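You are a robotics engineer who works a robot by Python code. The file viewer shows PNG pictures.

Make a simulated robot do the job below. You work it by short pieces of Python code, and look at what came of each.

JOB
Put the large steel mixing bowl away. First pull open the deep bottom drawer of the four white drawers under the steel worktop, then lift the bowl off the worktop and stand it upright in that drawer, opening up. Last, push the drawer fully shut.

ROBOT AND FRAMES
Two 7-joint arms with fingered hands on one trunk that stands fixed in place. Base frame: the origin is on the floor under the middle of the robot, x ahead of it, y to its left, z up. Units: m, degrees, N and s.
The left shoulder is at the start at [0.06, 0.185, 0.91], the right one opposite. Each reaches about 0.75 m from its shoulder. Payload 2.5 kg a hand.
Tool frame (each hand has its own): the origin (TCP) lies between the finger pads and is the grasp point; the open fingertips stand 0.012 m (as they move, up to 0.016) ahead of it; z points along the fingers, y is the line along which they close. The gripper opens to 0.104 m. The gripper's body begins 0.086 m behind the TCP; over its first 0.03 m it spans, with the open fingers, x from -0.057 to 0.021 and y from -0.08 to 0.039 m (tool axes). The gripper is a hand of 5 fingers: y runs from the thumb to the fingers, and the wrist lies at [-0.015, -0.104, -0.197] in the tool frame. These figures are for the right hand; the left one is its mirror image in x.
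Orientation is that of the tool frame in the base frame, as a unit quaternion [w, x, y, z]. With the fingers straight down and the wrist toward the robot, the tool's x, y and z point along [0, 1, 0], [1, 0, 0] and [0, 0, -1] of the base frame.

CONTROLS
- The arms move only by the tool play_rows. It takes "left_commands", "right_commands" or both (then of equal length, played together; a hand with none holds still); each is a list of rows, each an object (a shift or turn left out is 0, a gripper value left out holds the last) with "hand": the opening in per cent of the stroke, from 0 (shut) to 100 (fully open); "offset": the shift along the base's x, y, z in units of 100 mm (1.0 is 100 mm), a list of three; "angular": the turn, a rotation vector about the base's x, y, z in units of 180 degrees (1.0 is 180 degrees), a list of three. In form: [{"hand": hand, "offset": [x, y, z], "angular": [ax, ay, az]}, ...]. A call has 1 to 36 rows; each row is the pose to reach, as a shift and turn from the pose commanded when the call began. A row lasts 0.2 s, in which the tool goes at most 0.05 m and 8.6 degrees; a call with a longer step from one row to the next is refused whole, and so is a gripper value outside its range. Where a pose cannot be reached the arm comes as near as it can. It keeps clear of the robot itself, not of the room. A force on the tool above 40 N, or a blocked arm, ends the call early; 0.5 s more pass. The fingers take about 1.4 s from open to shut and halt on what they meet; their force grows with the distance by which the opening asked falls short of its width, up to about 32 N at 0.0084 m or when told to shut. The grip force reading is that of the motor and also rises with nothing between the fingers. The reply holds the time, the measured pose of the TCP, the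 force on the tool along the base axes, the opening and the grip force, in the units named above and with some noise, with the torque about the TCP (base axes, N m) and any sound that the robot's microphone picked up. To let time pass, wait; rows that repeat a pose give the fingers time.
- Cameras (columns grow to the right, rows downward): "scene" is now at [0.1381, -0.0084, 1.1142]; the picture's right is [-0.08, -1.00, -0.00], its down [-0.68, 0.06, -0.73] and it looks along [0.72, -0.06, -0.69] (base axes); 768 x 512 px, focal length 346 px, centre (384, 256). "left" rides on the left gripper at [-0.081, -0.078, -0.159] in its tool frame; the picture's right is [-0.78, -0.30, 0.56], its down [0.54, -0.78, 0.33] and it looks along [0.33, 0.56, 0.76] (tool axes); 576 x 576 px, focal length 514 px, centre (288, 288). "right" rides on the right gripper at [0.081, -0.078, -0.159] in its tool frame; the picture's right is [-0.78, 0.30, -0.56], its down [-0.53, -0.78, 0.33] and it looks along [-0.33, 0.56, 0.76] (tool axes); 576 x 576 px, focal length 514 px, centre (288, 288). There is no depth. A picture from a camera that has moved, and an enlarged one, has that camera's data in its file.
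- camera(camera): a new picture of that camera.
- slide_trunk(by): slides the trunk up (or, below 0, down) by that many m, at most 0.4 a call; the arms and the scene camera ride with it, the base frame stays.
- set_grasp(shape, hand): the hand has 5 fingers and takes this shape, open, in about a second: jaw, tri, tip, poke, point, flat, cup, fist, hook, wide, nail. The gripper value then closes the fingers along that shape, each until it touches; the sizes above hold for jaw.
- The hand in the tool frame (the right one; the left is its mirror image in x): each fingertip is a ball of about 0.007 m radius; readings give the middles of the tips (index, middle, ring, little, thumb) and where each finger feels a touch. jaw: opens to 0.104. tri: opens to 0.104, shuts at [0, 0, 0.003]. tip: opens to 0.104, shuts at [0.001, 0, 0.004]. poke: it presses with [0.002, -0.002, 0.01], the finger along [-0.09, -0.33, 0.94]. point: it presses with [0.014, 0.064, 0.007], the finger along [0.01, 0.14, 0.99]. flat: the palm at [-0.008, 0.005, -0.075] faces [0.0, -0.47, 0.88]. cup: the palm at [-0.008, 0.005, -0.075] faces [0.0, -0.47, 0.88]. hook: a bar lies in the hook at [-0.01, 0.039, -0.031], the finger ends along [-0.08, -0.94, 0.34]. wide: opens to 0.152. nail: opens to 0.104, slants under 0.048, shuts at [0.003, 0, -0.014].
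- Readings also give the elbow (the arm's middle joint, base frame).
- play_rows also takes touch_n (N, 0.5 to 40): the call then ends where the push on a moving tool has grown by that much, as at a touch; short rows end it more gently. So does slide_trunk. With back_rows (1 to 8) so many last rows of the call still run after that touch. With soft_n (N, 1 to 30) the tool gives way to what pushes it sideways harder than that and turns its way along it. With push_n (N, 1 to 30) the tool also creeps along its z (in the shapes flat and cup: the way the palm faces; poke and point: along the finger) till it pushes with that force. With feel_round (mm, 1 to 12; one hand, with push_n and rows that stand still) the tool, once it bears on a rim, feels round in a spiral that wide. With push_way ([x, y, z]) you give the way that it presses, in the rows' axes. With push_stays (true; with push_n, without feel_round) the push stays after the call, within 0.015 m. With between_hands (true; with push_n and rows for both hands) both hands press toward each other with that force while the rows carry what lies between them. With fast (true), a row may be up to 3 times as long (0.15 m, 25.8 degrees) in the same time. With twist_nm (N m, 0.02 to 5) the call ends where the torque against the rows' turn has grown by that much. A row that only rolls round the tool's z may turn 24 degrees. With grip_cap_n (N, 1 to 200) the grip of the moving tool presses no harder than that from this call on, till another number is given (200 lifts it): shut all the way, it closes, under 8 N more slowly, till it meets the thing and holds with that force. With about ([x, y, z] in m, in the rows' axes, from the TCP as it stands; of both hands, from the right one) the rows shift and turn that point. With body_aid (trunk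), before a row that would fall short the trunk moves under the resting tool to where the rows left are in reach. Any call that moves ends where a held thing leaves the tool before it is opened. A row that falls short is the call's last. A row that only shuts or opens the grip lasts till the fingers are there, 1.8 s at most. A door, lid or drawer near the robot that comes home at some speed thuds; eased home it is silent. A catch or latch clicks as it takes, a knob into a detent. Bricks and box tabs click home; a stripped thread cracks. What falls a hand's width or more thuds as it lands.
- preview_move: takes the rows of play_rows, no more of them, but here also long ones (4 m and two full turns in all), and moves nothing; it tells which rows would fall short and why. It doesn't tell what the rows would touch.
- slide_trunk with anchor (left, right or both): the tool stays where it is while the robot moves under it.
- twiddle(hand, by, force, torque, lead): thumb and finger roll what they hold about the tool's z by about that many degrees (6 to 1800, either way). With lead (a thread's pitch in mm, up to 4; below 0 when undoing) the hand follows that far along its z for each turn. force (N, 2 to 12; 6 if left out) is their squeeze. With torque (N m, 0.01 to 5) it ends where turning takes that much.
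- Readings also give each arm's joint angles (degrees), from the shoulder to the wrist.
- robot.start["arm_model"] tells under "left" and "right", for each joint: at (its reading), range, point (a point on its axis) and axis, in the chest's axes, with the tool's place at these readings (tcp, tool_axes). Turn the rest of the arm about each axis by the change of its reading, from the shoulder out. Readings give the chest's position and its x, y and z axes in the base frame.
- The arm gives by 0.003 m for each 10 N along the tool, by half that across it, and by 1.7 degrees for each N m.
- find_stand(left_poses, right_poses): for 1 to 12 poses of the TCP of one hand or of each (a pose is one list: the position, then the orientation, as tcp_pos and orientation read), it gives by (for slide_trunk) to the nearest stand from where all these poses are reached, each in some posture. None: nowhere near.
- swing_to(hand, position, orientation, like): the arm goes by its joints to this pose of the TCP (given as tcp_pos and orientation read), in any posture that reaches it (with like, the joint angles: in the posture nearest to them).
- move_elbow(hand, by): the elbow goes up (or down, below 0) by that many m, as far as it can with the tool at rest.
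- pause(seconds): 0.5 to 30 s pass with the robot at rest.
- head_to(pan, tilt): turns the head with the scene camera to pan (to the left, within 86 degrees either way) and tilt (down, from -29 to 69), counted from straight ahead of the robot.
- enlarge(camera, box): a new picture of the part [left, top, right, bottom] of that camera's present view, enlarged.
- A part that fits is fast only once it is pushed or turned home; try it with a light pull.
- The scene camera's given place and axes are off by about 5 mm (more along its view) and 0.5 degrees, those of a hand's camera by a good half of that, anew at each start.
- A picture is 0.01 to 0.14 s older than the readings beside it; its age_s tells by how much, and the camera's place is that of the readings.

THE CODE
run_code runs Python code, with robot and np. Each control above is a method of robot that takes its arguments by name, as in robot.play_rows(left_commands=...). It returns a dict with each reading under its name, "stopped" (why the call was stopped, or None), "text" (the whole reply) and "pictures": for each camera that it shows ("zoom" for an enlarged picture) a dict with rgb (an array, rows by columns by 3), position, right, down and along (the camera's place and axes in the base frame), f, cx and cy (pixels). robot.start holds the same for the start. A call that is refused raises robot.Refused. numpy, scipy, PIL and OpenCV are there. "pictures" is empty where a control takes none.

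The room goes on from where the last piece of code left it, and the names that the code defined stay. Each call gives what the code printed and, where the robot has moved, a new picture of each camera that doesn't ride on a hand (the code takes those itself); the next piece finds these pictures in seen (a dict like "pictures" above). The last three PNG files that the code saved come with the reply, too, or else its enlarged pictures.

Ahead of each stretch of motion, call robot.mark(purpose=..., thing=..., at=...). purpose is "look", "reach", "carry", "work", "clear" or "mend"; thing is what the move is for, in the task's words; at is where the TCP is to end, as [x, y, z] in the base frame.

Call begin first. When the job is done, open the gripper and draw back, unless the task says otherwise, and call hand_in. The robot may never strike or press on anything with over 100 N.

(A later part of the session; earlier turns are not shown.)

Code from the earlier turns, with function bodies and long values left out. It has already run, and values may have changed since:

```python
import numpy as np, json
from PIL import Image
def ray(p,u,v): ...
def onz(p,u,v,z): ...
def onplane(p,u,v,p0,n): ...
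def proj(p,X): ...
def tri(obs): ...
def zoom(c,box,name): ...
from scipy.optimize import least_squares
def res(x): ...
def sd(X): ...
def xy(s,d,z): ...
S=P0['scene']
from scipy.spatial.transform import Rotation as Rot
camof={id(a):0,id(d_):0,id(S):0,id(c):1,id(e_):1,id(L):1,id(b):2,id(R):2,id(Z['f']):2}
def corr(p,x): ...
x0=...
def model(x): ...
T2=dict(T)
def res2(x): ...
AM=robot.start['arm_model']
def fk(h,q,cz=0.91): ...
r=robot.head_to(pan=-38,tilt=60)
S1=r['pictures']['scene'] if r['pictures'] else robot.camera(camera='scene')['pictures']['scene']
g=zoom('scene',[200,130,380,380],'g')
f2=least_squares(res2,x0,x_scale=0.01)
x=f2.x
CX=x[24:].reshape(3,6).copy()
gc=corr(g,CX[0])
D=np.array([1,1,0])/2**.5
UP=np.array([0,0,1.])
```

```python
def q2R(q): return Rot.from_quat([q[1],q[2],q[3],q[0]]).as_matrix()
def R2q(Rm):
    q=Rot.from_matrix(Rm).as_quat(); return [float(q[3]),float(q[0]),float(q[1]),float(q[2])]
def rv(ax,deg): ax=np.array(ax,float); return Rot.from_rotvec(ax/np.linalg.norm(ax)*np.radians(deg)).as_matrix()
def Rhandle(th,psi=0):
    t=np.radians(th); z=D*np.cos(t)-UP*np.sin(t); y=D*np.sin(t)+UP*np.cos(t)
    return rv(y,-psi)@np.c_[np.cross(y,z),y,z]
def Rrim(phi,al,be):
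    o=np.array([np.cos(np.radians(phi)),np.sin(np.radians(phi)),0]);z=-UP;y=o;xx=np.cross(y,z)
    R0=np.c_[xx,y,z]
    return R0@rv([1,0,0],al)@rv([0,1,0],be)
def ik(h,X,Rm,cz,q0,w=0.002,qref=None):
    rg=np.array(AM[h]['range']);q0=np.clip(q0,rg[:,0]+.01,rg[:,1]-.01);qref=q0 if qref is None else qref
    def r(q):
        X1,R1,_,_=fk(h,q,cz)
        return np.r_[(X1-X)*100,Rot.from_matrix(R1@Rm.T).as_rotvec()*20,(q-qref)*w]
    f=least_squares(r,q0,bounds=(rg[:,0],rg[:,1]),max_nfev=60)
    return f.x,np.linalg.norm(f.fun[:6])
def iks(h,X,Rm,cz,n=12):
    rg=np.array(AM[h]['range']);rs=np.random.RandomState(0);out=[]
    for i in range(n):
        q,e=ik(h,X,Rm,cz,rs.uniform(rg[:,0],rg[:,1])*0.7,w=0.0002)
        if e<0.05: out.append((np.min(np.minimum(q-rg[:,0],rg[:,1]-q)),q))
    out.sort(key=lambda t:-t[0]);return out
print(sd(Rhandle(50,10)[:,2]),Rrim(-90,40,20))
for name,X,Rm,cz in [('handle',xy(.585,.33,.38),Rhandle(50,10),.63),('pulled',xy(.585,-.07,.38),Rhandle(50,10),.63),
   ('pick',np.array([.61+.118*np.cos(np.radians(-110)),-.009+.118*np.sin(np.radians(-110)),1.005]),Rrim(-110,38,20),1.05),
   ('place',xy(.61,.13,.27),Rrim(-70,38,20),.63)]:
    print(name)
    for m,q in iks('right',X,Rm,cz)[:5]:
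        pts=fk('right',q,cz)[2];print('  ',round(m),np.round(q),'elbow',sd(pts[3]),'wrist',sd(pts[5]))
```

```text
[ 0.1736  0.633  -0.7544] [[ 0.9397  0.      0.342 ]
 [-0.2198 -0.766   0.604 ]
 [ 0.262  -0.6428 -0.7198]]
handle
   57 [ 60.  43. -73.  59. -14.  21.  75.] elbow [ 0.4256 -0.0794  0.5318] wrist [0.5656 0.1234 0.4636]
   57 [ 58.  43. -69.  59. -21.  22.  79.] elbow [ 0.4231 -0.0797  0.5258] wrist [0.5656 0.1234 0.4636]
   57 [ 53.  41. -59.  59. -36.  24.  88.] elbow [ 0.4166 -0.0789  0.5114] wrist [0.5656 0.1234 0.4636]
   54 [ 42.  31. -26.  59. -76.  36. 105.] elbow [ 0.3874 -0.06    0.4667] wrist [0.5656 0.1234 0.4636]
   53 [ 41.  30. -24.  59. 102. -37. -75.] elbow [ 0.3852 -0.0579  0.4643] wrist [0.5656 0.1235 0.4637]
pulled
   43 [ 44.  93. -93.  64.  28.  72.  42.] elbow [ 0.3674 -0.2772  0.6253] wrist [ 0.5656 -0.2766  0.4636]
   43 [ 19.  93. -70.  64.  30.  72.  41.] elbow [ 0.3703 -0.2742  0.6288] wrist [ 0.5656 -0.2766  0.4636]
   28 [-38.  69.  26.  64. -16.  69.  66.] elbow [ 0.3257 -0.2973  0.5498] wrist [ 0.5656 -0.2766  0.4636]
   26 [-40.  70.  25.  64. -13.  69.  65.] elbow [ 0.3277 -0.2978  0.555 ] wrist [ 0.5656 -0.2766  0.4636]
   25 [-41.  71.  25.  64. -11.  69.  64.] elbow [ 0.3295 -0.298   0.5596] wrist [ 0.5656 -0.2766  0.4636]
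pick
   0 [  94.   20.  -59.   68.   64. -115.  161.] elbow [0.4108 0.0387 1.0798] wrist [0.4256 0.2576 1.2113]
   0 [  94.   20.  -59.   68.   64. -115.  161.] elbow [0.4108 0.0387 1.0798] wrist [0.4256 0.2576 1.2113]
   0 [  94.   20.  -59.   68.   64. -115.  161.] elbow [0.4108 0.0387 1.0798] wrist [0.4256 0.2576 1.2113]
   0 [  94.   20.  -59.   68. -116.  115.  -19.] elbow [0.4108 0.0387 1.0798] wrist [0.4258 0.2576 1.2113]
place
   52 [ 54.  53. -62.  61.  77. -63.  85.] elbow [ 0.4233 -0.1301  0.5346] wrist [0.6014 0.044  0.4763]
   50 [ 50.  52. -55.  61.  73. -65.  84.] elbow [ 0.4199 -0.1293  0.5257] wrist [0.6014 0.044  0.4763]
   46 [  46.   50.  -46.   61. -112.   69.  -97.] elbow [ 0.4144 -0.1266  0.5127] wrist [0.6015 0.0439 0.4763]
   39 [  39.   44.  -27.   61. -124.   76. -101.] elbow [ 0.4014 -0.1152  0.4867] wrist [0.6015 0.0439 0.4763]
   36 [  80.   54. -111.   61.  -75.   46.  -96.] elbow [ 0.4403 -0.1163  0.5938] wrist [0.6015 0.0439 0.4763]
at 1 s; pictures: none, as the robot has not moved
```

```python
from scipy.interpolate import CubicSpline, PchipInterpolator
from scipy.spatial.transform import Slerp, RotationSpline
last=r
def pose(h): return np.array(last[h+'_tcp_pos'],float),q2R(last[h+'_orientation'])
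def mkrows(start,wps,hand=None,vmax=0.04,wmax=7.0,n=None,ease=True):
    X0,R0=start
    Ps=np.array([X0]+[w[0] for w in wps]);Rs=Rot.from_matrix(np.array([R0]+[w[1] for w in wps]))
    seg=[max(np.linalg.norm(Ps[i+1]-Ps[i])/vmax,np.degrees((Rs[i+1]*Rs[i].inv()).magnitude())/wmax,1e-3) for i in range(len(wps))]
    t=np.r_[0,np.cumsum(seg)];Lt=t[-1]
    if len(wps)>1:
        Pq=np.array([sd(p) for p in Ps]);pf=PchipInterpolator(t,Pq);fp=lambda u:xy(*pf(u))
    else: fp=lambda u:Ps[0]+(Ps[1]-Ps[0])*u/Lt
    fr=Slerp(t,Rs)
    if n is None: n=int(np.ceil(Lt))+(2 if ease else 0)
    w=np.ones(n)
    if ease and n>=4: w[0]=w[-1]=0.35;w[1]=w[-2]=0.75
    us=np.clip(np.cumsum(w)/w.sum()*Lt,0,Lt);rows=[];prev=np.zeros(3)
    for i,u in enumerate(us):
        a_=(fr(u)*Rs[0].inv()).as_rotvec()/np.pi
        row={'offset':[float(v) for v in (fp(u)-X0)*10],'angular':[float(v) for v in a_]}
        if hand is not None: row['hand']=float(hand[0]+(hand[1]-hand[0])*min(1,(i+1)/(0.7*n))) if isinstance(hand,tuple) else float(hand)
        rows.append(row)
    return rows
def show(r):
    global last
    last=r
    print('stopped',r['stopped'],'clock',r.get('clock'))
    for h in('left','right'):
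        print(h,'tcp sd',sd(r[h+'_tcp_pos']),'F',r[h+'_force'],'T',r[h+'_ft_torque'],'w',r[h+'_grip_width'],'gf',r[h+'_grip_force'],'q',r[h+'_joint angles'],'elbow sd',sd(r[h+'_elbow']))
    print('chest',r['chest position'],{k:v for k,v in r.items() if any(s in k for s in('sound','touch','heard'))})
XL,RL=pose('left');sh=np.array([0.06,0.185,0.91]);Ry=rv([0,1,0],-19)
Lpark=(sh+Ry@(XL-sh),Ry@RL);print(Lpark[0])
RH=Rhandle(45,10)
pre=(xy(.575,.235,.42+.28),RH)
rr=mkrows(pose('right'),[(xy(.55,.13,.92),Slerp([0,1],Rot.from_matrix([pose('right')[1],RH]))(0.55).as_matrix()),pre],hand=(100,45))
ll=mkrows(pose('left'),[Lpark],n=len(rr))
print(len(rr));print(robot.preview_move(left_commands=ll,right_commands=rr)['text'])
def sim(h,start,rows,q,cz,every=2):
    for i,row in enumerate(rows):
        X=start[0]+np.array(row['offset'])/10;Rm=Rot.from_rotvec(np.array(row['angular'])*np.pi).as_matrix()@start[1]
        q,e=ik(h,X,Rm,cz,np.array(q,float));pts=fk(h,q,cz)[2]
        if i%every==0 or i==len(rows)-1: print(i,round(e,2),np.round(q),'el',sd(pts[3]),'wr',sd(pts[5]))
    return q
sim('right',pose('right'),rr,last['right_joint angles'],.91);sim('left',pose('left'),ll,last['left_joint angles'],.91,5)
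```

```text
[0.2877 0.0518 1.2277]
15
right hand would fall short: row 12, 13, 14, 15 (row 12: joint 1, 5 at its end (1 is at the shoulder); short by 0.013 m and 2.0 degrees; another posture of the arm reaches the last pose; with body_aid the robot looks for a place from which the rows are in reach)
left fingertips at the last pose, as now bent (base frame): [[0.342, 0.047, 1.246], [0.343, 0.064, 1.245], [0.343, 0.081, 1.249], [0.334, 0.096, 1.266], [0.231, 0.053, 1.209]]
right fingertips at the last pose, as now bent (base frame): [[0.598, -0.205, 0.739], [0.61, -0.217, 0.741], [0.618, -0.232, 0.746], [0.614, -0.252, 0.759], [0.543, -0.268, 0.657]]
0 0.0 [ -11.  143.   49.   46.  122. -103.    0.] el [ 0.3201 -0.1562  1.1275] wr [ 0.4381 -0.0588  1.3325]
2 0.0 [ -8. 127.  49.  73. 119. -87.   7.] el [ 0.3453 -0.2078  1.0821] wr [ 0.4511 -0.0565  1.2592]
4 0.0 [-10. 113.  47.  91. 112. -71.   8.] el [ 0.3684 -0.2364  1.026 ] wr [ 0.4679 -0.0517  1.1724]
6 0.0 [-16. 102.  44. 102. 106. -54.   4.] el [ 0.381  -0.2501  0.9741] wr [ 0.4861 -0.0439  1.0829]
8 0.0 [-26.  97.  39. 106. 106. -33.  -7.] el [ 0.3861 -0.2521  0.9461] wr [ 0.5046 -0.0305  0.9938]
10 0.0 [-57.  99.  51. 103. 135. -13. -46.] el [ 0.4001 -0.2346  0.9333] wr [ 0.5242 -0.0128  0.9047]
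12 3.92 [-66. 108.  50. 100. 164.  -6. -79.] el [ 0.4181 -0.2009  0.9386] wr [0.5228 0.0198 0.8627]
14 7.05 [-66. 113.  46.  99. 164.  -1. -78.] el [ 0.4262 -0.1782  0.9472] wr [0.5156 0.0416 0.8516]
0 0.0 [ 148.   11.  -78.   52.   98. -115.   45.] el [-0.0131  0.2921  1.1413] wr [0.1445 0.2386 1.3355]
5 0.0 [ 155.   12.  -78.   54.   98. -115.   47.] el [-0.0365  0.2749  1.1555] wr [0.1053 0.1994 1.3544]
10 0.0 [ 162.   11.  -78.   54.   98. -115.   46.] el [-0.0581  0.2514  1.1674] wr [0.0654 0.1595 1.3716]
14 0.0 [ 167.   10.  -78.   52.   98. -115.   45.] el [-0.0695  0.2347  1.1729] wr [0.0415 0.1356 1.3809]
at 1 s; pictures: scene
```

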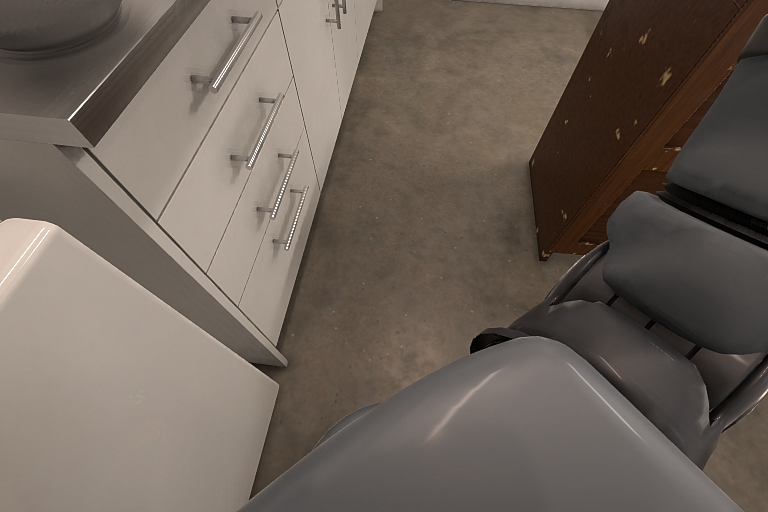

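```python
HP=np.array([[sx,sy,sz] for sx in(-.058,.024) for sy,sz in((-.068,.011),(.074,.011),(.074,-.04),(.04,-.129),(-.08,-.129))]+[[.081,-.078,-.159]])
def swingsim(h,q0,q1,cz,n=10):
    for u in np.linspace(0,1,n+1):
        q=np.array(q0)*(1-u)+np.array(q1)*u;X,Rm,pts,_=fk(h,q,cz);H=np.array([sd(X+Rm@p) for p in HP])
        print(round(u,1),'tcp',sd(X),'dmax %.3f dmin %.3f'%(H[:,1].max(),H[:,1].min()),'el',sd(pts[3]),'wr',sd(pts[5]))
pre=(xy(.575,.20,.43+.28),RH)
for qq in([45,55,-55,70,0,25,70],[30,60,-40,70,0,25,70]):
    q1,e=ik('right',*pre,.91,np.array(qq,float));print(np.round(q1),e)
    swingsim('right',last['right_joint angles'],q1,.91)
```

```text
[ 41.  71. -56.  86.  -3.  25.  67.] 0.00047791518597145946
0.0 tcp [0.4947 0.0243 1.1519] dmax 0.094 dmin -0.074 el [ 0.3129 -0.1402  1.1365] wr [ 0.4311 -0.0606  1.3489]
0.1 tcp [ 0.5838 -0.0469  1.1425] dmax 0.005 dmin -0.139 el [ 0.3202 -0.1778  1.1195] wr [ 0.4648 -0.1127  1.3202]
0.2 tcp [ 0.6573 -0.1293  1.122 ] dmax -0.060 dmin -0.198 el [ 0.3276 -0.2111  1.096 ] wr [ 0.4997 -0.1591  1.278 ]
0.3 tcp [ 0.7137 -0.2022  1.0905] dmax -0.105 dmin -0.266 el [ 0.3353 -0.2384  1.0671] wr [ 0.5336 -0.1958  1.223 ]
0.4 tcp [ 0.7581 -0.2473  1.0493] dmax -0.134 dmin -0.314 el [ 0.3437 -0.2587  1.034 ] wr [ 0.5643 -0.2188  1.1572]
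0.5 tcp [ 0.7945 -0.252   0.9992] dmax -0.139 dmin -0.314 el [ 0.3529 -0.271   0.9983] wr [ 0.5893 -0.2247  1.0842]
0.6 tcp [ 0.8195 -0.2105  0.9409] dmax -0.119 dmin -0.277 el [ 0.3629 -0.2748  0.9616] wr [ 0.6063 -0.2118  1.0086]
0.7 tcp [ 0.8216 -0.1257  0.8768] dmax -0.080 dmin -0.211 el [ 0.3736 -0.2701  0.9257] wr [ 0.6129 -0.1805  0.9358]
0.8 tcp [ 0.7858 -0.0116  0.8128] dmax 0.048 dmin -0.136 el [ 0.3844 -0.2571  0.8924] wr [ 0.6073 -0.1335  0.8704]
0.9 tcp [0.7021 0.1072 0.7557] dmax 0.174 dmin -0.046 el [ 0.3951 -0.2366  0.8632] wr [ 0.5882 -0.0756  0.8162]
1.0 tcp [0.575 0.2   0.71 ] dmax 0.263 dmin 0.044 el [ 0.4049 -0.2096  0.8392] wr [ 0.5556 -0.0131  0.7753]
[ 36.  69. -48.  86. -11.  26.  73.] 0.0006771673991368705
0.0 tcp [0.4947 0.0243 1.1519] dmax 0.094 dmin -0.074 el [ 0.3129 -0.1402  1.1365] wr [ 0.4311 -0.0606  1.3489]
0.1 tcp [ 0.5857 -0.0455  1.1416] dmax 0.006 dmin -0.137 el [ 0.3218 -0.1768  1.1188] wr [ 0.4663 -0.1107  1.3192]
0.2 tcp [ 0.6607 -0.1267  1.1214] dmax -0.056 dmin -0.194 el [ 0.3304 -0.2092  1.0949] wr [ 0.502  -0.1551  1.2766]
0.3 tcp [ 0.7181 -0.1986  1.0919] dmax -0.100 dmin -0.263 el [ 0.3389 -0.2359  1.0657] wr [ 0.5362 -0.1901  1.2218]
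0.4 tcp [ 0.763  -0.2426  1.0539] dmax -0.128 dmin -0.310 el [ 0.3476 -0.2559  1.0324] wr [ 0.5668 -0.212   1.1568]
0.5 tcp [ 0.7992 -0.2462  1.0071] dmax -0.132 dmin -0.309 el [ 0.3567 -0.2682  0.9963] wr [ 0.5913 -0.2178  1.0847]
0.6 tcp [ 0.8235 -0.204   0.951 ] dmax -0.113 dmin -0.270 el [ 0.366  -0.2723  0.959 ] wr [ 0.6077 -0.2058  1.01  ]
0.7 tcp [ 0.8242 -0.1196  0.8871] dmax -0.074 dmin -0.206 el [ 0.3755 -0.2681  0.9222] wr [ 0.6137 -0.1762  0.9374]
0.8 tcp [ 0.7866 -0.007   0.821 ] dmax 0.052 dmin -0.133 el [ 0.3849 -0.2559  0.8874] wr [ 0.6077 -0.1311  0.8718]
0.9 tcp [0.7018 0.1093 0.7601] dmax 0.175 dmin -0.044 el [ 0.3937 -0.2362  0.856 ] wr [ 0.5884 -0.0749  0.817 ]
1.0 tcp [0.575 0.2   0.71 ] dmax 0.263 dmin 0.044 el [ 0.4015 -0.2099  0.8293] wr [ 0.5556 -0.0131  0.7752]
at 1 s; pictures: none, as the robot has not moved
```

```python
sl=Slerp([0,1],Rot.from_matrix([pose('right')[1],RH]))
for via,u in [((.55,.05,.90),.6),((.58,-.03,.92),.6),((.60,.0,.85),.8),((.55,.0,.80),.8),((.55,.08,.95),.9),((.58,-.03,.80),.4),((.62,-.06,.92),.9),((.52,.05,.75),.5)]:
    rr=mkrows(pose('right'),[(xy(*via),sl(u).as_matrix()),pre],hand=(100,45))
    print(via,u,len(rr),robot.preview_move(right_commands=rr)['text'].split('\n')[0])
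```

```text
(0.55, 0.05, 0.9) 0.6 15 every row is in reach
(0.58, -0.03, 0.92) 0.6 17 every row is in reach
(0.6, 0.0, 0.85) 0.8 17 every row is in reach
(0.55, 0.0, 0.8) 0.8 17 every row is in reach
(0.55, 0.08, 0.95) 0.9 17 every row is in reach
(0.58, -0.03, 0.8) 0.4 18 every row is in reach
(0.62, -0.06, 0.92) 0.9 19 every row is in reach
(0.52, 0.05, 0.75) 0.5 17 every row is in reach
at 1 s; pictures: scene
```

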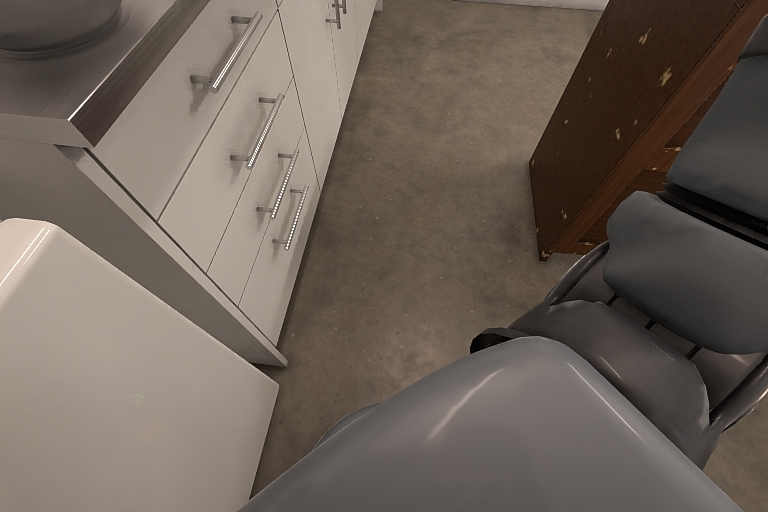

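```python
def longrows(start,wps): return [{'offset':[float(v) for v in (X-start[0])*10],'angular':[float(v) for v in Rot.from_matrix(Rm@start[1].T).as_rotvec()/np.pi]} for X,Rm in wps]
pickX=np.array([.61+.118*np.cos(np.radians(-110)),-.009+.118*np.sin(np.radians(-110)),1.005])
tail=[(xy(.585,.33,.38+.28),RH),(xy(.585,-.07,.38+.28),RH),(xy(.57,-.1,.45+.28),RH),(pickX-UP*.29,Rrim(-110,38,20)),(xy(.61,.13,.27+.28),Rrim(-70,38,20))]
for via,u in [((.55,.05,.90),.6),((.58,-.03,.92),.6),((.60,.0,.85),.8),((.55,.0,.80),.8),((.55,.08,.95),.9),((.58,-.03,.80),.4),((.62,-.06,.92),.9),((.52,.05,.75),.5)]:
    rr=mkrows(pose('right'),[(xy(*via),sl(u).as_matrix()),pre],hand=(100,45))
    print(via,u,len(rr),robot.preview_move(right_commands=rr+longrows(pose('right'),tail))['text'].split('\n')[0])
```

```text
(0.55, 0.05, 0.9) 0.6 15 every row is in reach
(0.58, -0.03, 0.92) 0.6 17 every row is in reach
(0.6, 0.0, 0.85) 0.8 17 every row is in reach
(0.55, 0.0, 0.8) 0.8 17 every row is in reach
(0.55, 0.08, 0.95) 0.9 17 every row is in reach
(0.58, -0.03, 0.8) 0.4 18 every row is in reach
(0.62, -0.06, 0.92) 0.9 19 every row is in reach
(0.52, 0.05, 0.75) 0.5 17 every row is in reach
at 1 s; pictures: scene
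```

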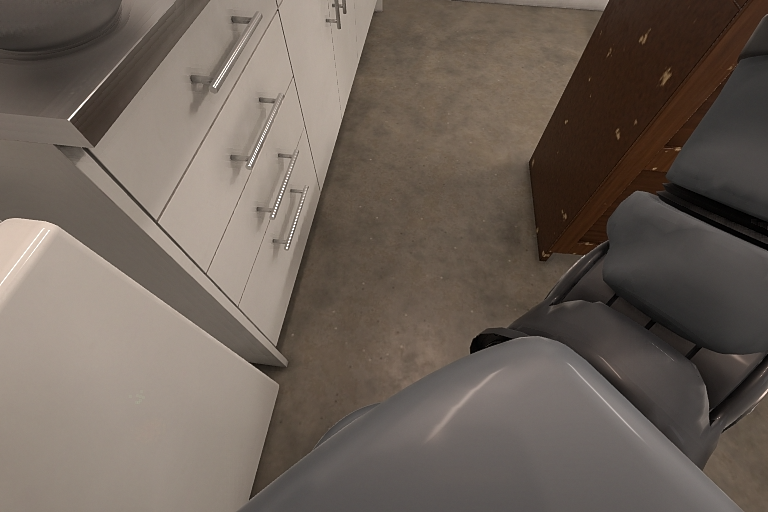

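```python
rr=mkrows(pose('right'),[(xy(.55,.05,.90),sl(.6).as_matrix()),pre],hand=(100,45))
ll=mkrows(pose('left'),[Lpark],n=len(rr))
robot.mark(purpose='reach',thing='handle of the bottom drawer',at=[float(v) for v in pre[0]-UP*.28])
r=robot.play_rows(left_commands=ll,right_commands=rr);show(r)
print(r['right_fingertips'])
PR1=robot.camera(camera='right')['pictures']['right'];PL1=robot.camera(camera='left')['pictures']['left']
Image.fromarray(PR1['rgb']).save('r1.png');Image.fromarray(PL1['rgb']).save('l1.png')
```

```text
stopped None clock 5.4
left tcp sd [0.1646 0.2391 1.2291] F [0.1, -0.8, 0.5] T [0.02, 0.0, -0.02] w 0.1039 gf 0.1 q [167.4, 10.9, -77.7, 51.8, 97.5, -115.6, 45.0] elbow sd [-0.07    0.2346  1.1759]
right tcp sd [0.5738 0.1998 0.7097] F [0.2, 0.8, -0.4] T [-0.02, 0.01, -0.01] w 0.047 gf 0.2 q [16.1, 38.6, 6.8, 86.9, 100.4, -50.6, -66.9] elbow sd [ 0.3478 -0.1548  0.714 ]
chest [0.0023, -0.0013, 0.91] {}
[[0.0057, 0.0307, 0.0045], [-0.0111, 0.0297, 0.0034], [-0.0265, 0.0308, 0.0002], [-0.0417, 0.0335, -0.0111], [0.0, -0.031, 0.0029]]
at 5 s; pictures: scene, r1.png, l1.png
```

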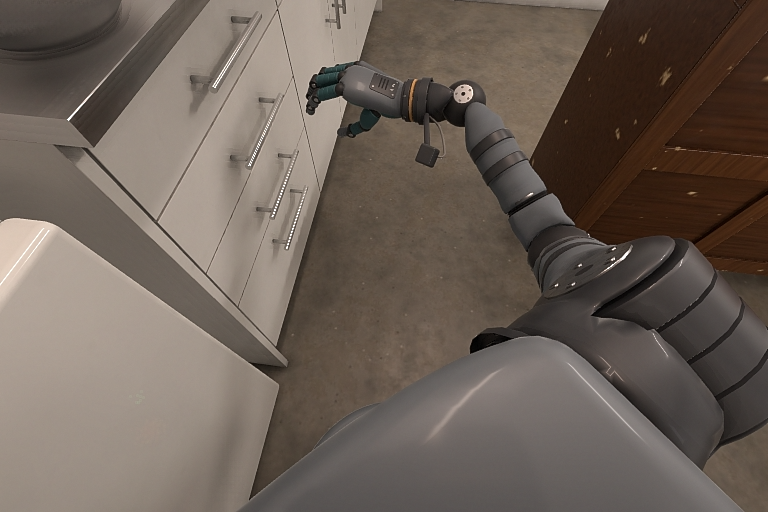

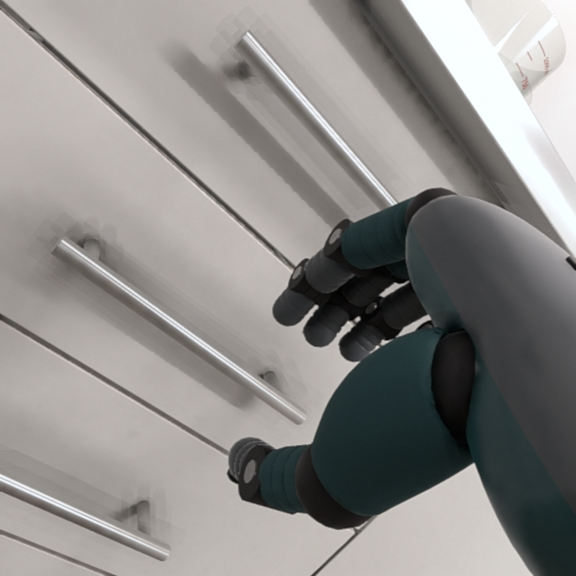

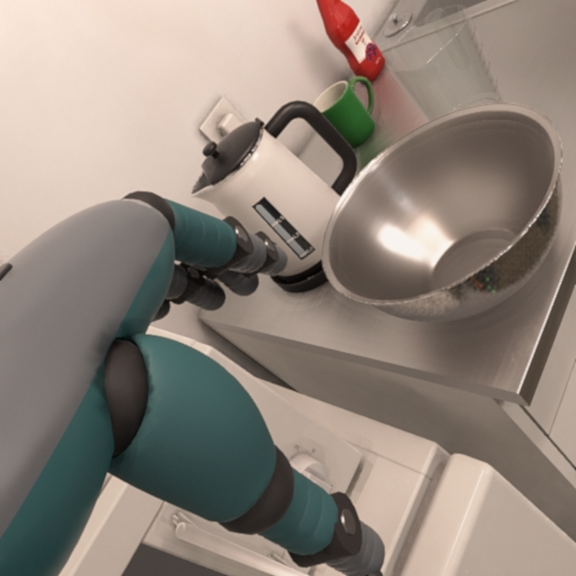

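```python
S2=seen['scene']
r=robot.slide_trunk(by=-0.28);show(r)
PR2=robot.camera(camera='right')['pictures']['right'];PL2=robot.camera(camera='left')['pictures']['left'];S3=robot.camera(camera='scene')['pictures']['scene']
Image.fromarray(PR2['rgb']).resize((1152,1152),Image.LANCZOS).save('r2.png');Image.fromarray(PL2['rgb']).resize((1152,1152),Image.LANCZOS).save('l2.png');Image.fromarray(S3['rgb']).resize((1536,1024),Image.LANCZOS).save('s3.png')
```

```text
stopped None clock 9.4
left tcp sd [0.1631 0.2391 0.9499] F [0.0, 0.1, 1.0] T [0.0, 0.01, 0.01] w 0.1039 gf 0.0 q [167.4, 11.3, -78.1, 52.5, 97.9, -115.4, 45.3] elbow sd [-0.0745  0.2368  0.8947]
right tcp sd [0.573  0.1992 0.4315] F [0.4, -0.7, 0.4] T [-0.01, -0.03, 0.02] w 0.047 gf 0.0 q [15.9, 39.1, 6.4, 86.7, 101.1, -50.2, -67.3] elbow sd [ 0.3466 -0.1578  0.437 ]
chest [0.002, -0.0002, 0.6318] {}
at 9 s; pictures: scene, r2.png, l2.png, s3.png
```

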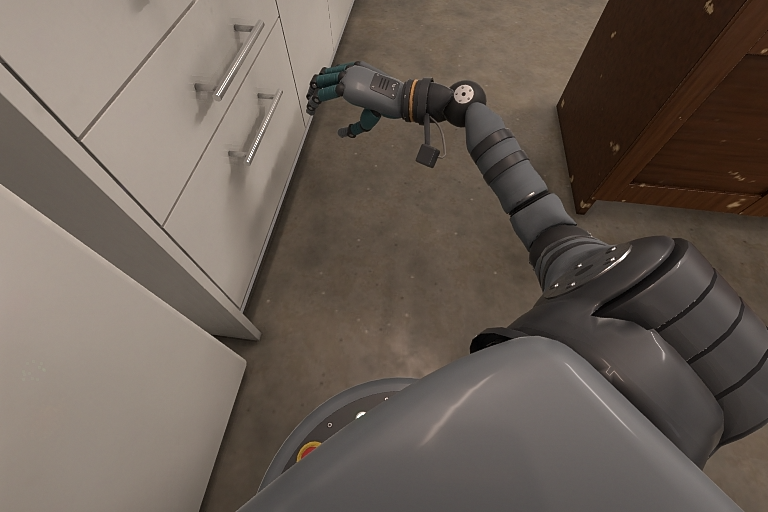

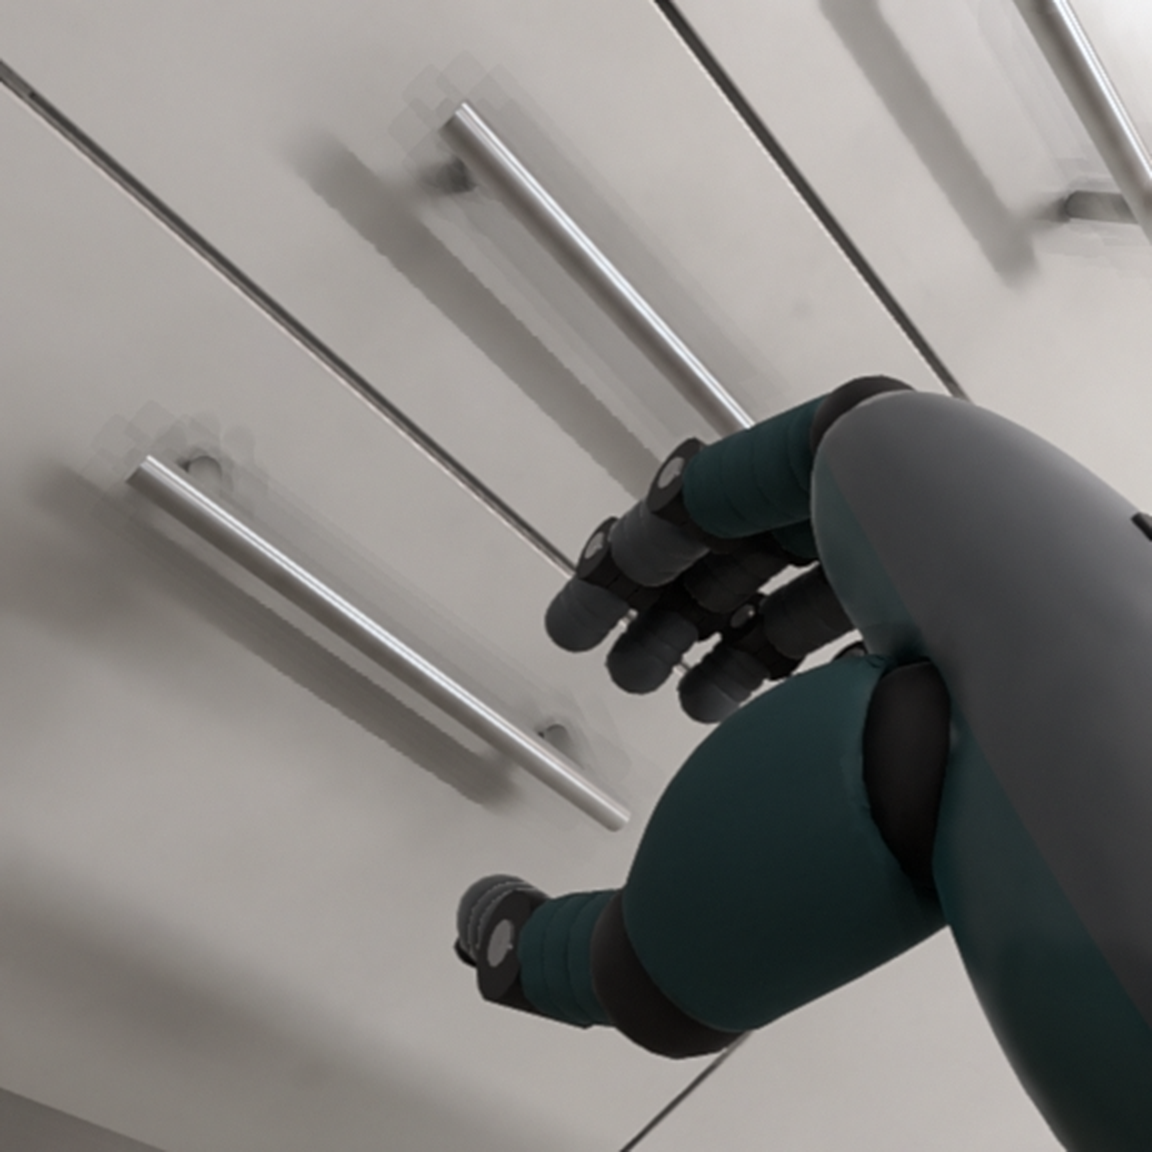

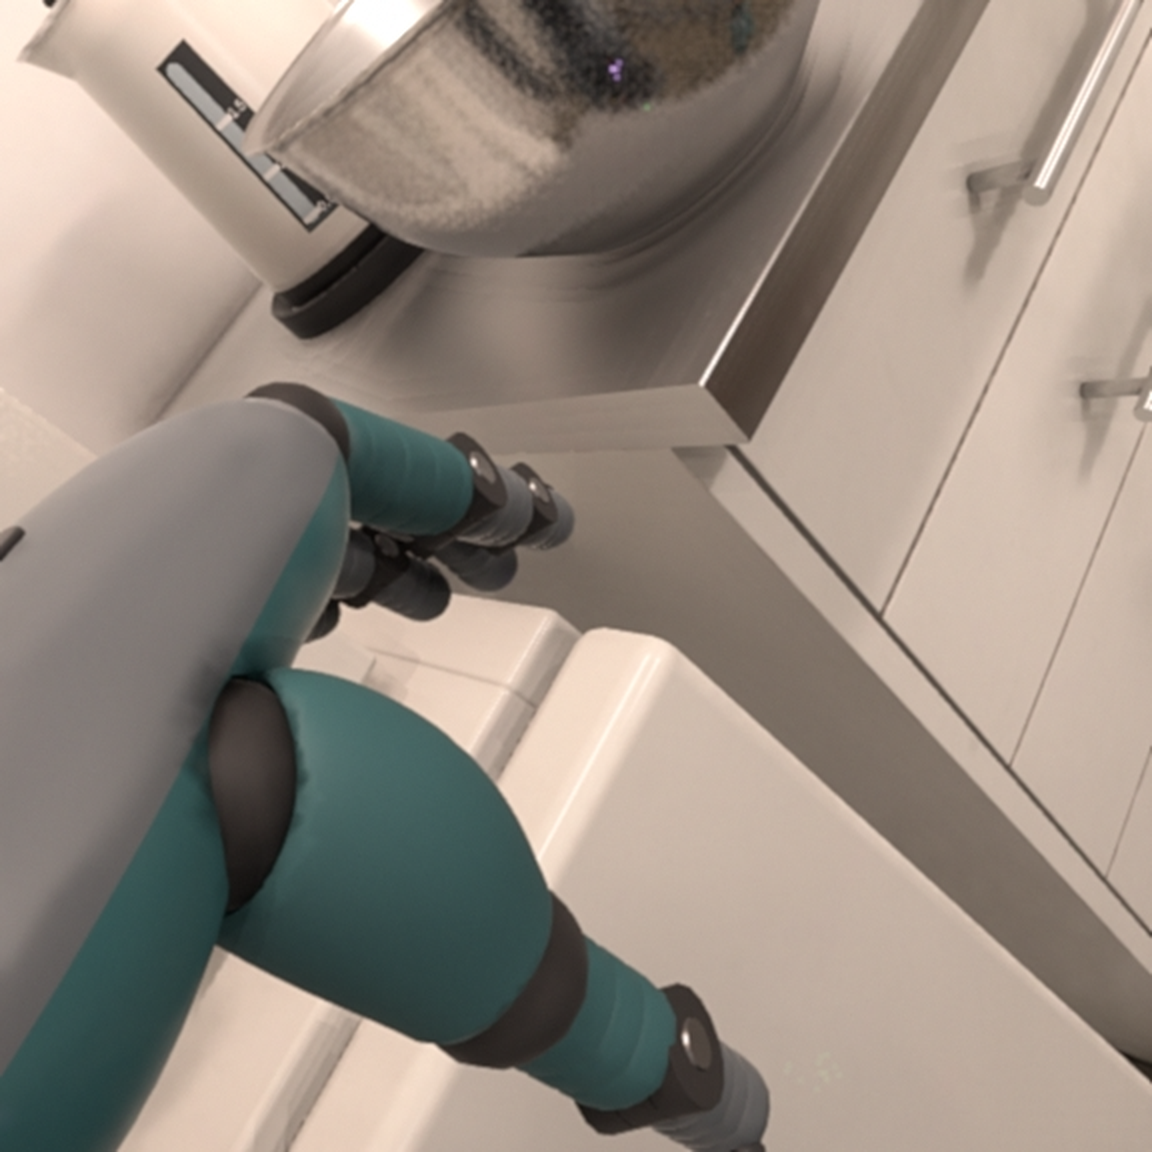

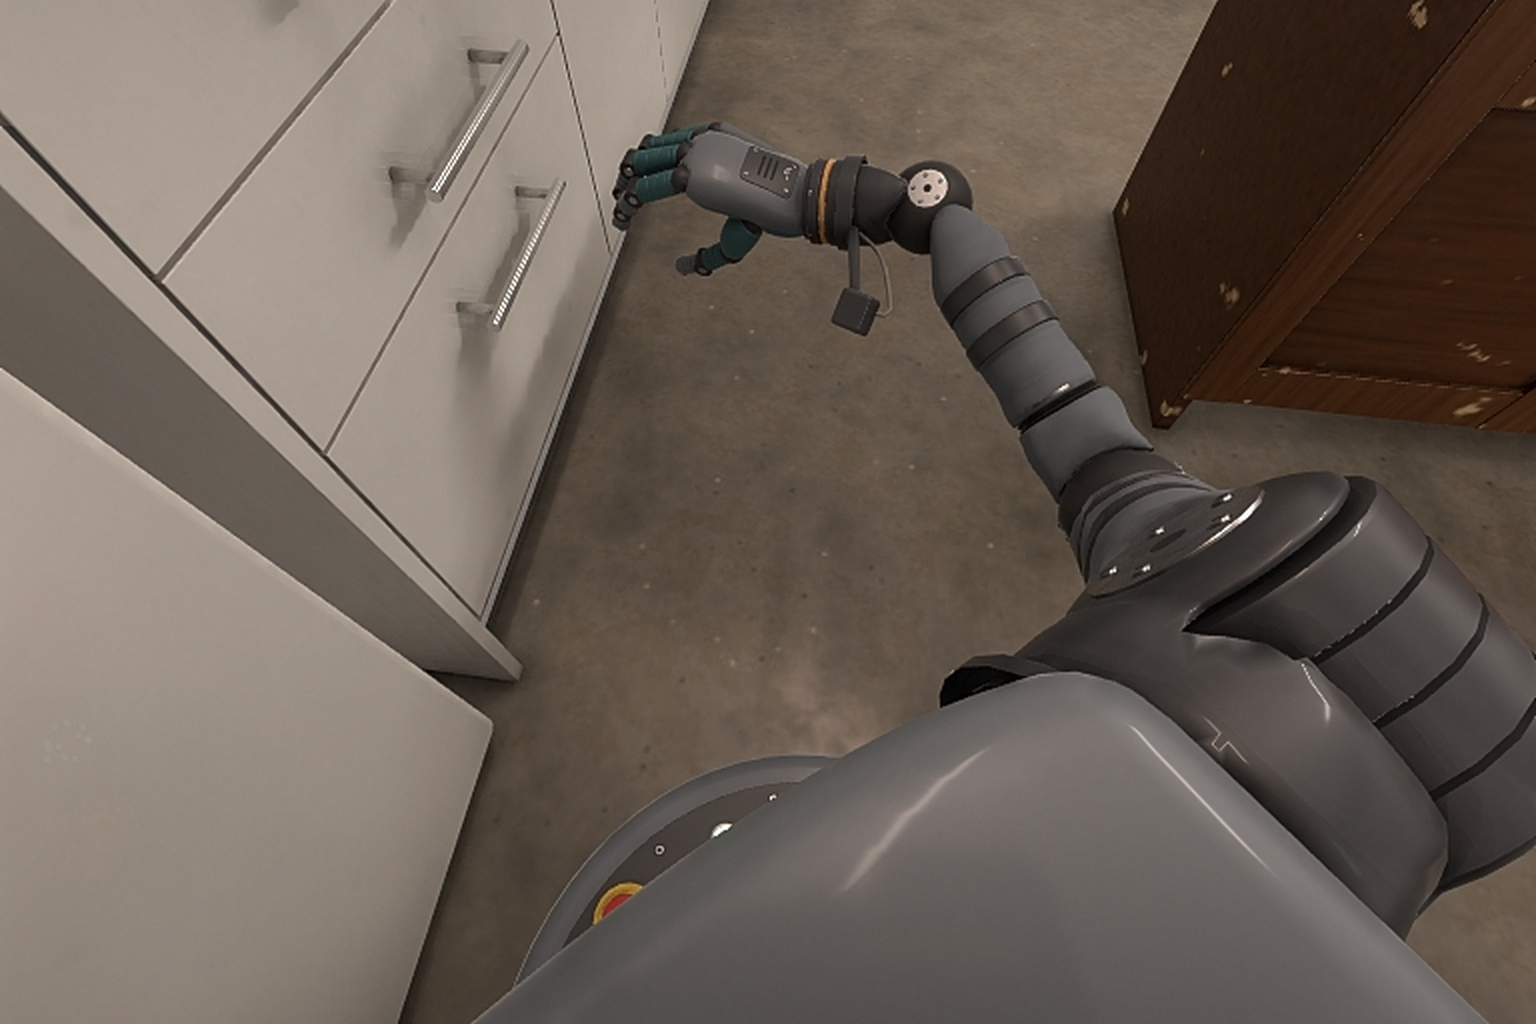

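```python
for p,i in((PR1,2),(PR2,2),(PL1,1),(PL2,1),(S3,0)): camof[id(p)]=i
add={
'h4 near end':[(PR2,69.5,235.5),(S3,248,163.5)],'h4 far end':[(PR2,310.5,411),(S3,280,91)],'h4 near post':[(S3,229.5,153.5)],'h4 far post':[(S3,258.5,96)],
'h3 near end':[(PR2,227.5,56.5),(S3,217.5,97.5)],'h3 far end':[(S3,261,22),(PR1,167,553)],'h3 near post':[(S3,196,87)],'h3 far post':[(S3,235.5,27.5)],
'h2 near end':[(PR1,58,245)],'h2 far end':[(PR1,301,418)],'h1 near end':[(PR1,243,38),(PL2,518.5,96.5)],'h1 near post':[(PL2,486,92)],'h2 near post':[(PL2,542.5,195)],
'top corner':[(PL2,351,192.5),(PL1,518.5,395)],'foot':[(S3,259.5,340)],'seam34':[(S3,278.5,17)],'bot':[(S3,305,127)]}
for k,v in add.items(): T2[k]=T2[k]+v
f2=least_squares(res2,x0,x_scale=0.01,loss='soft_l1');x=f2.x
print({k:float(v) for k,v in zip('yaw,df,db,s0,s1,pi,z1,z2,z3,z4,sR,q1,q2,q3,qb,cs,cd,cz,fs,fd,bx,by,bz,br'.split(','),np.round(x[:24],4))})
print(x[24:].reshape(3,6),np.sqrt(np.mean(f2.fun**2)))
print(np.sqrt(np.diag(np.linalg.inv(f2.jac.T@f2.jac)))[:24])
CX=x[24:].reshape(3,6).copy();M=model(x)
for k,v in T2.items(): print(k,[np.round(proj(corr(p,CX[camof[id(p)]]),M[k])-[u,w],1).tolist() for p,u,w in v])
S3c=corr(S3,CX[0])
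print('base',[sd(onz(S3c,u,v,z)) for u,v in[(410,378),(330,400),(265,475)] for z in(.2,.3)])
```

```text
{'yaw': 0.0019, 'df': 0.3656, 'db': 0.329, 's0': 0.4974, 's1': 0.6963, 'pi': 0.0195, 'z1': 0.8041, 'z2': 0.6582, 'z3': 0.5132, 'z4': 0.3879, 'sR': 0.8665, 'q1': 0.7342, 'q2': 0.5886, 'q3': 0.4417, 'qb': 0.1588, 'cs': 0.3005, 'cd': 0.3279, 'cz': 0.9087, 'fs': 0.3029, 'fd': 0.3694, 'bx': 0.6129, 'by': -0.008, 'bz': 1.0336, 'br': 0.131}
[[-0.0011  0.0033 -0.0072  0.009  -0.001  -0.0102]
 [-0.0009  0.0004  0.0001 -0.0024 -0.0014  0.0004]
 [-0.0016  0.0001  0.0005 -0.0005 -0.0045  0.0006]] 0.6714547411807091
[0.0037 0.002  0.002  0.0014 0.0018 0.0005 0.0014 0.0014 0.0014 0.0014 0.0028 0.0019 0.0023 0.0024 0.0032 0.0015 0.0016 0.0016 0.0022 0.0019 0.0015
 0.0014 0.0016 0.0007]
h1 far end [[-1.4, 1.1], [-0.5, 0.2], [-0.3, 0.9]]
h2 far end [[-0.7, 0.6], [-0.7, -0.1], [0.5, -0.6]]
h3 far end [[-0.1, -0.3], [-0.4, -0.3], [-0.7, 0.5], [-0.0, 1.1], [-0.5, -0.2]]
h4 far end [[0.3, -0.4], [-0.7, 0.5], [-0.3, -0.0], [0.3, -0.1], [0.0, 0.6]]
h1 far post [[0.6, -0.7], [1.7, -0.2]]
h2 far post [[-0.7, -0.6], [1.8, 0.3]]
h3 far post [[-0.5, -0.7], [1.9, -0.8], [-0.3, -0.6], [0.3, 0.1]]
h4 far post [[-0.9, -0.7], [-0.1, 0.2], [-1.5, -0.6], [0.6, 0.1]]
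seam12 [[1.1, -0.4], [-1.0, -0.2], [-0.5, 0.3]]
seam23 [[0.9, -0.2], [0.3, 0.6], [-0.4, 0.3]]
seam34 [[0.8, 0.6], [0.2, 0.3], [-0.2, -0.6], [0.7, -0.2]]
bot [[-0.6, 0.3], [-1.0, -0.5], [0.1, -1.7], [0.1, 0.6]]
top corner [[-0.2, 1.1], [0.5, 0.2], [-0.6, 0.2], [0.2, -0.7], [-1.2, -3.1]]
h1 near end [[0.4, 0.3], [0.9, 2.2], [-0.5, -0.6], [-1.5, -1.9], [-0.5, 0.3]]
h2 near post [[0.5, -1.2], [-0.8, -0.3], [0.6, -1.0], [-0.0, -0.6]]
h3 near post [[-0.1, -0.8], [-0.1, 0.4], [0.1, -0.7], [1.2, -0.3]]
foot [[-0.8, 0.9], [0.3, 0.3], [-0.0, -1.2], [-0.6, -0.1]]
h2 near end [[0.8, 1.4], [-0.3, 0.7], [-1.5, 0.2]]
h3 near end [[0.3, 0.7], [0.1, 0.3], [0.9, 1.8], [-0.6, -0.0]]
h4 near end [[-0.4, 1.3], [0.6, 1.5], [0.5, 0.5], [-0.7, 0.3]]
h4 near post [[0.1, -0.5], [-1.1, -0.9], [1.0, 0.2]]
h1 near post [[0.1, -0.6], [0.8, -1.3]]
base [array([0.2227, 0.0132, 0.2   ]), array([0.2026, 0.0183, 0.3   ]), array([0.1701, 0.1419, 0.2   ]), array([0.1585, 0.1261, 0.3   ]), array([0.0538, 0.2169, 0.2   ]), array([0.0611, 0.1891, 0.3   ])]
at 9 s; pictures: none, as the robot has not moved
```

```python
def toolpt(p,u,v,xp,h='right'):
    X,Rm=pose(h);P=onplane(p,u,v,X+Rm[:,0]*xp,Rm[:,0]);return Rm.T@(P-X)
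pc=corr(PR2,CX[2])
for n_,u,v,xp in [('idx tip',578,620,.006),('DIP',597,545,.013),('PIP',670,475,.014),('MCP',865,430,.010),('th tip',495,910,0),('th IP',503,943,.008),('th MCP',655,965,.005),('th base',905,760,.012)]:
    print(n_,toolpt(pc,u/2,v/2,xp))
bar=xy(.59,.329,.388)
G=bar+RH[:,2]*0.005-RH[:,1]*0.001
mid=G-RH[:,2]*0.035
rr=mkrows(pose('right'),[(mid,RH)],hand=(45,28),vmax=.03)
print(sd(G),sd(mid),len(rr),robot.preview_move(right_commands=rr+longrows(pose('right'),[(G,RH),(G-D*.42,RH)]))['text'])
```

```text
idx tip [0.006  0.0326 0.0074]
DIP [ 0.013   0.0427 -0.0039]
PIP [ 0.014   0.0488 -0.0264]
MCP [ 0.01    0.0345 -0.0733]
th tip [-0.     -0.0272  0.0104]
th IP [ 0.008  -0.0381 -0.0128]
th MCP [ 0.005  -0.0419 -0.0488]
th base [ 0.012  -0.026  -0.0916]
[0.5909 0.3318 0.3838] [0.5848 0.3074 0.4082] 6 every row is in reach
right fingertips at the last pose, as now bent (base frame): [[0.371, -0.458, 0.401], [0.381, -0.472, 0.402], [0.389, -0.486, 0.408], [0.391, -0.501, 0.419], [0.343, -0.494, 0.358]]
at 9 s; pictures: scene
```

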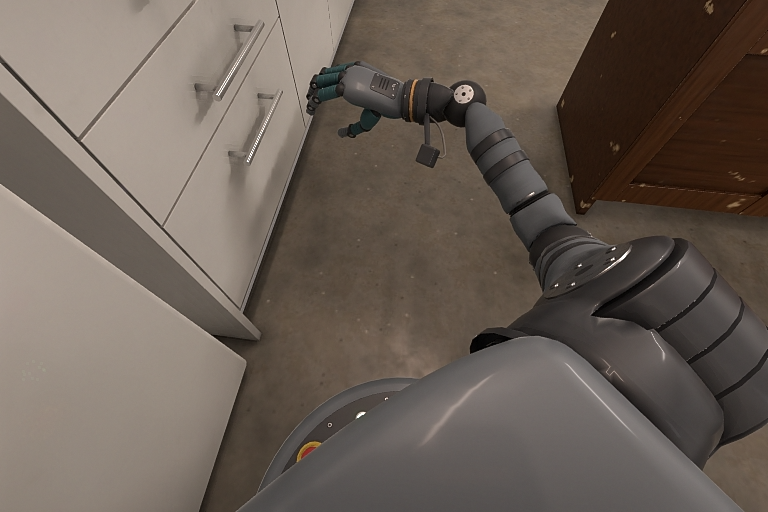

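```python
robot.mark(purpose='reach',thing='handle of the bottom drawer',at=[float(v) for v in G])
rr=mkrows(pose('right'),[(mid,RH)],hand=(45,26),vmax=.03)
r=robot.play_rows(right_commands=rr);show(r);print(r['right_fingertips'])
from PIL import ImageDraw
def overlay(p,pts,name,k=2,lines=()):
    im=Image.fromarray(p['rgb']);im=im.resize((im.width*k,im.height*k),Image.LANCZOS);dr=ImageDraw.Draw(im)
    for X in pts:
        u,v=proj(p,X)*k;dr.ellipse([u-3,v-3,u+3,v+3],outline=(255,0,0))
    for ln in lines: dr.line([tuple(proj(p,X)*k) for X in ln],fill=(0,255,0))
    im.save(name)
PR3=robot.camera(camera='right')['pictures']['right']
overlay(corr(PR3,CX[2]),[M['h4 near end'],M['h4 far end'],M['h4 near post'],M['h4 far post'],pose('right')[0]],'r3.png',lines=[[M['h4 near end'],M['h4 far end']]])
```

```text
stopped None clock 11.0
left tcp sd [0.1635 0.2393 0.9496] F [-0.5, 0.0, 0.7] T [-0.01, -0.01, 0.02] w 0.1039 gf 0.1 q [167.4, 11.2, -78.1, 52.5, 97.9, -115.4, 45.3] elbow sd [-0.0727  0.2353  0.8966]
right tcp sd [0.5842 0.3094 0.4062] F [-0.9, 0.6, -0.5] T [-0.04, -0.02, 0.0] w 0.0251 gf 0.1 q [34.6, 26.0, -6.1, 66.8, 93.5, -45.6, -74.1] elbow sd [ 0.3654 -0.0618  0.4434]
chest [0.0023, 0.0001, 0.6317] {}
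[[0.0061, 0.0192, 0.0039], [-0.0107, 0.0206, 0.0036], [-0.0272, 0.0211, 0.0003], [-0.042, 0.0238, -0.0123], [-0.0001, -0.0194, 0.0024]]
at 11 s; pictures: scene, r3.png
```

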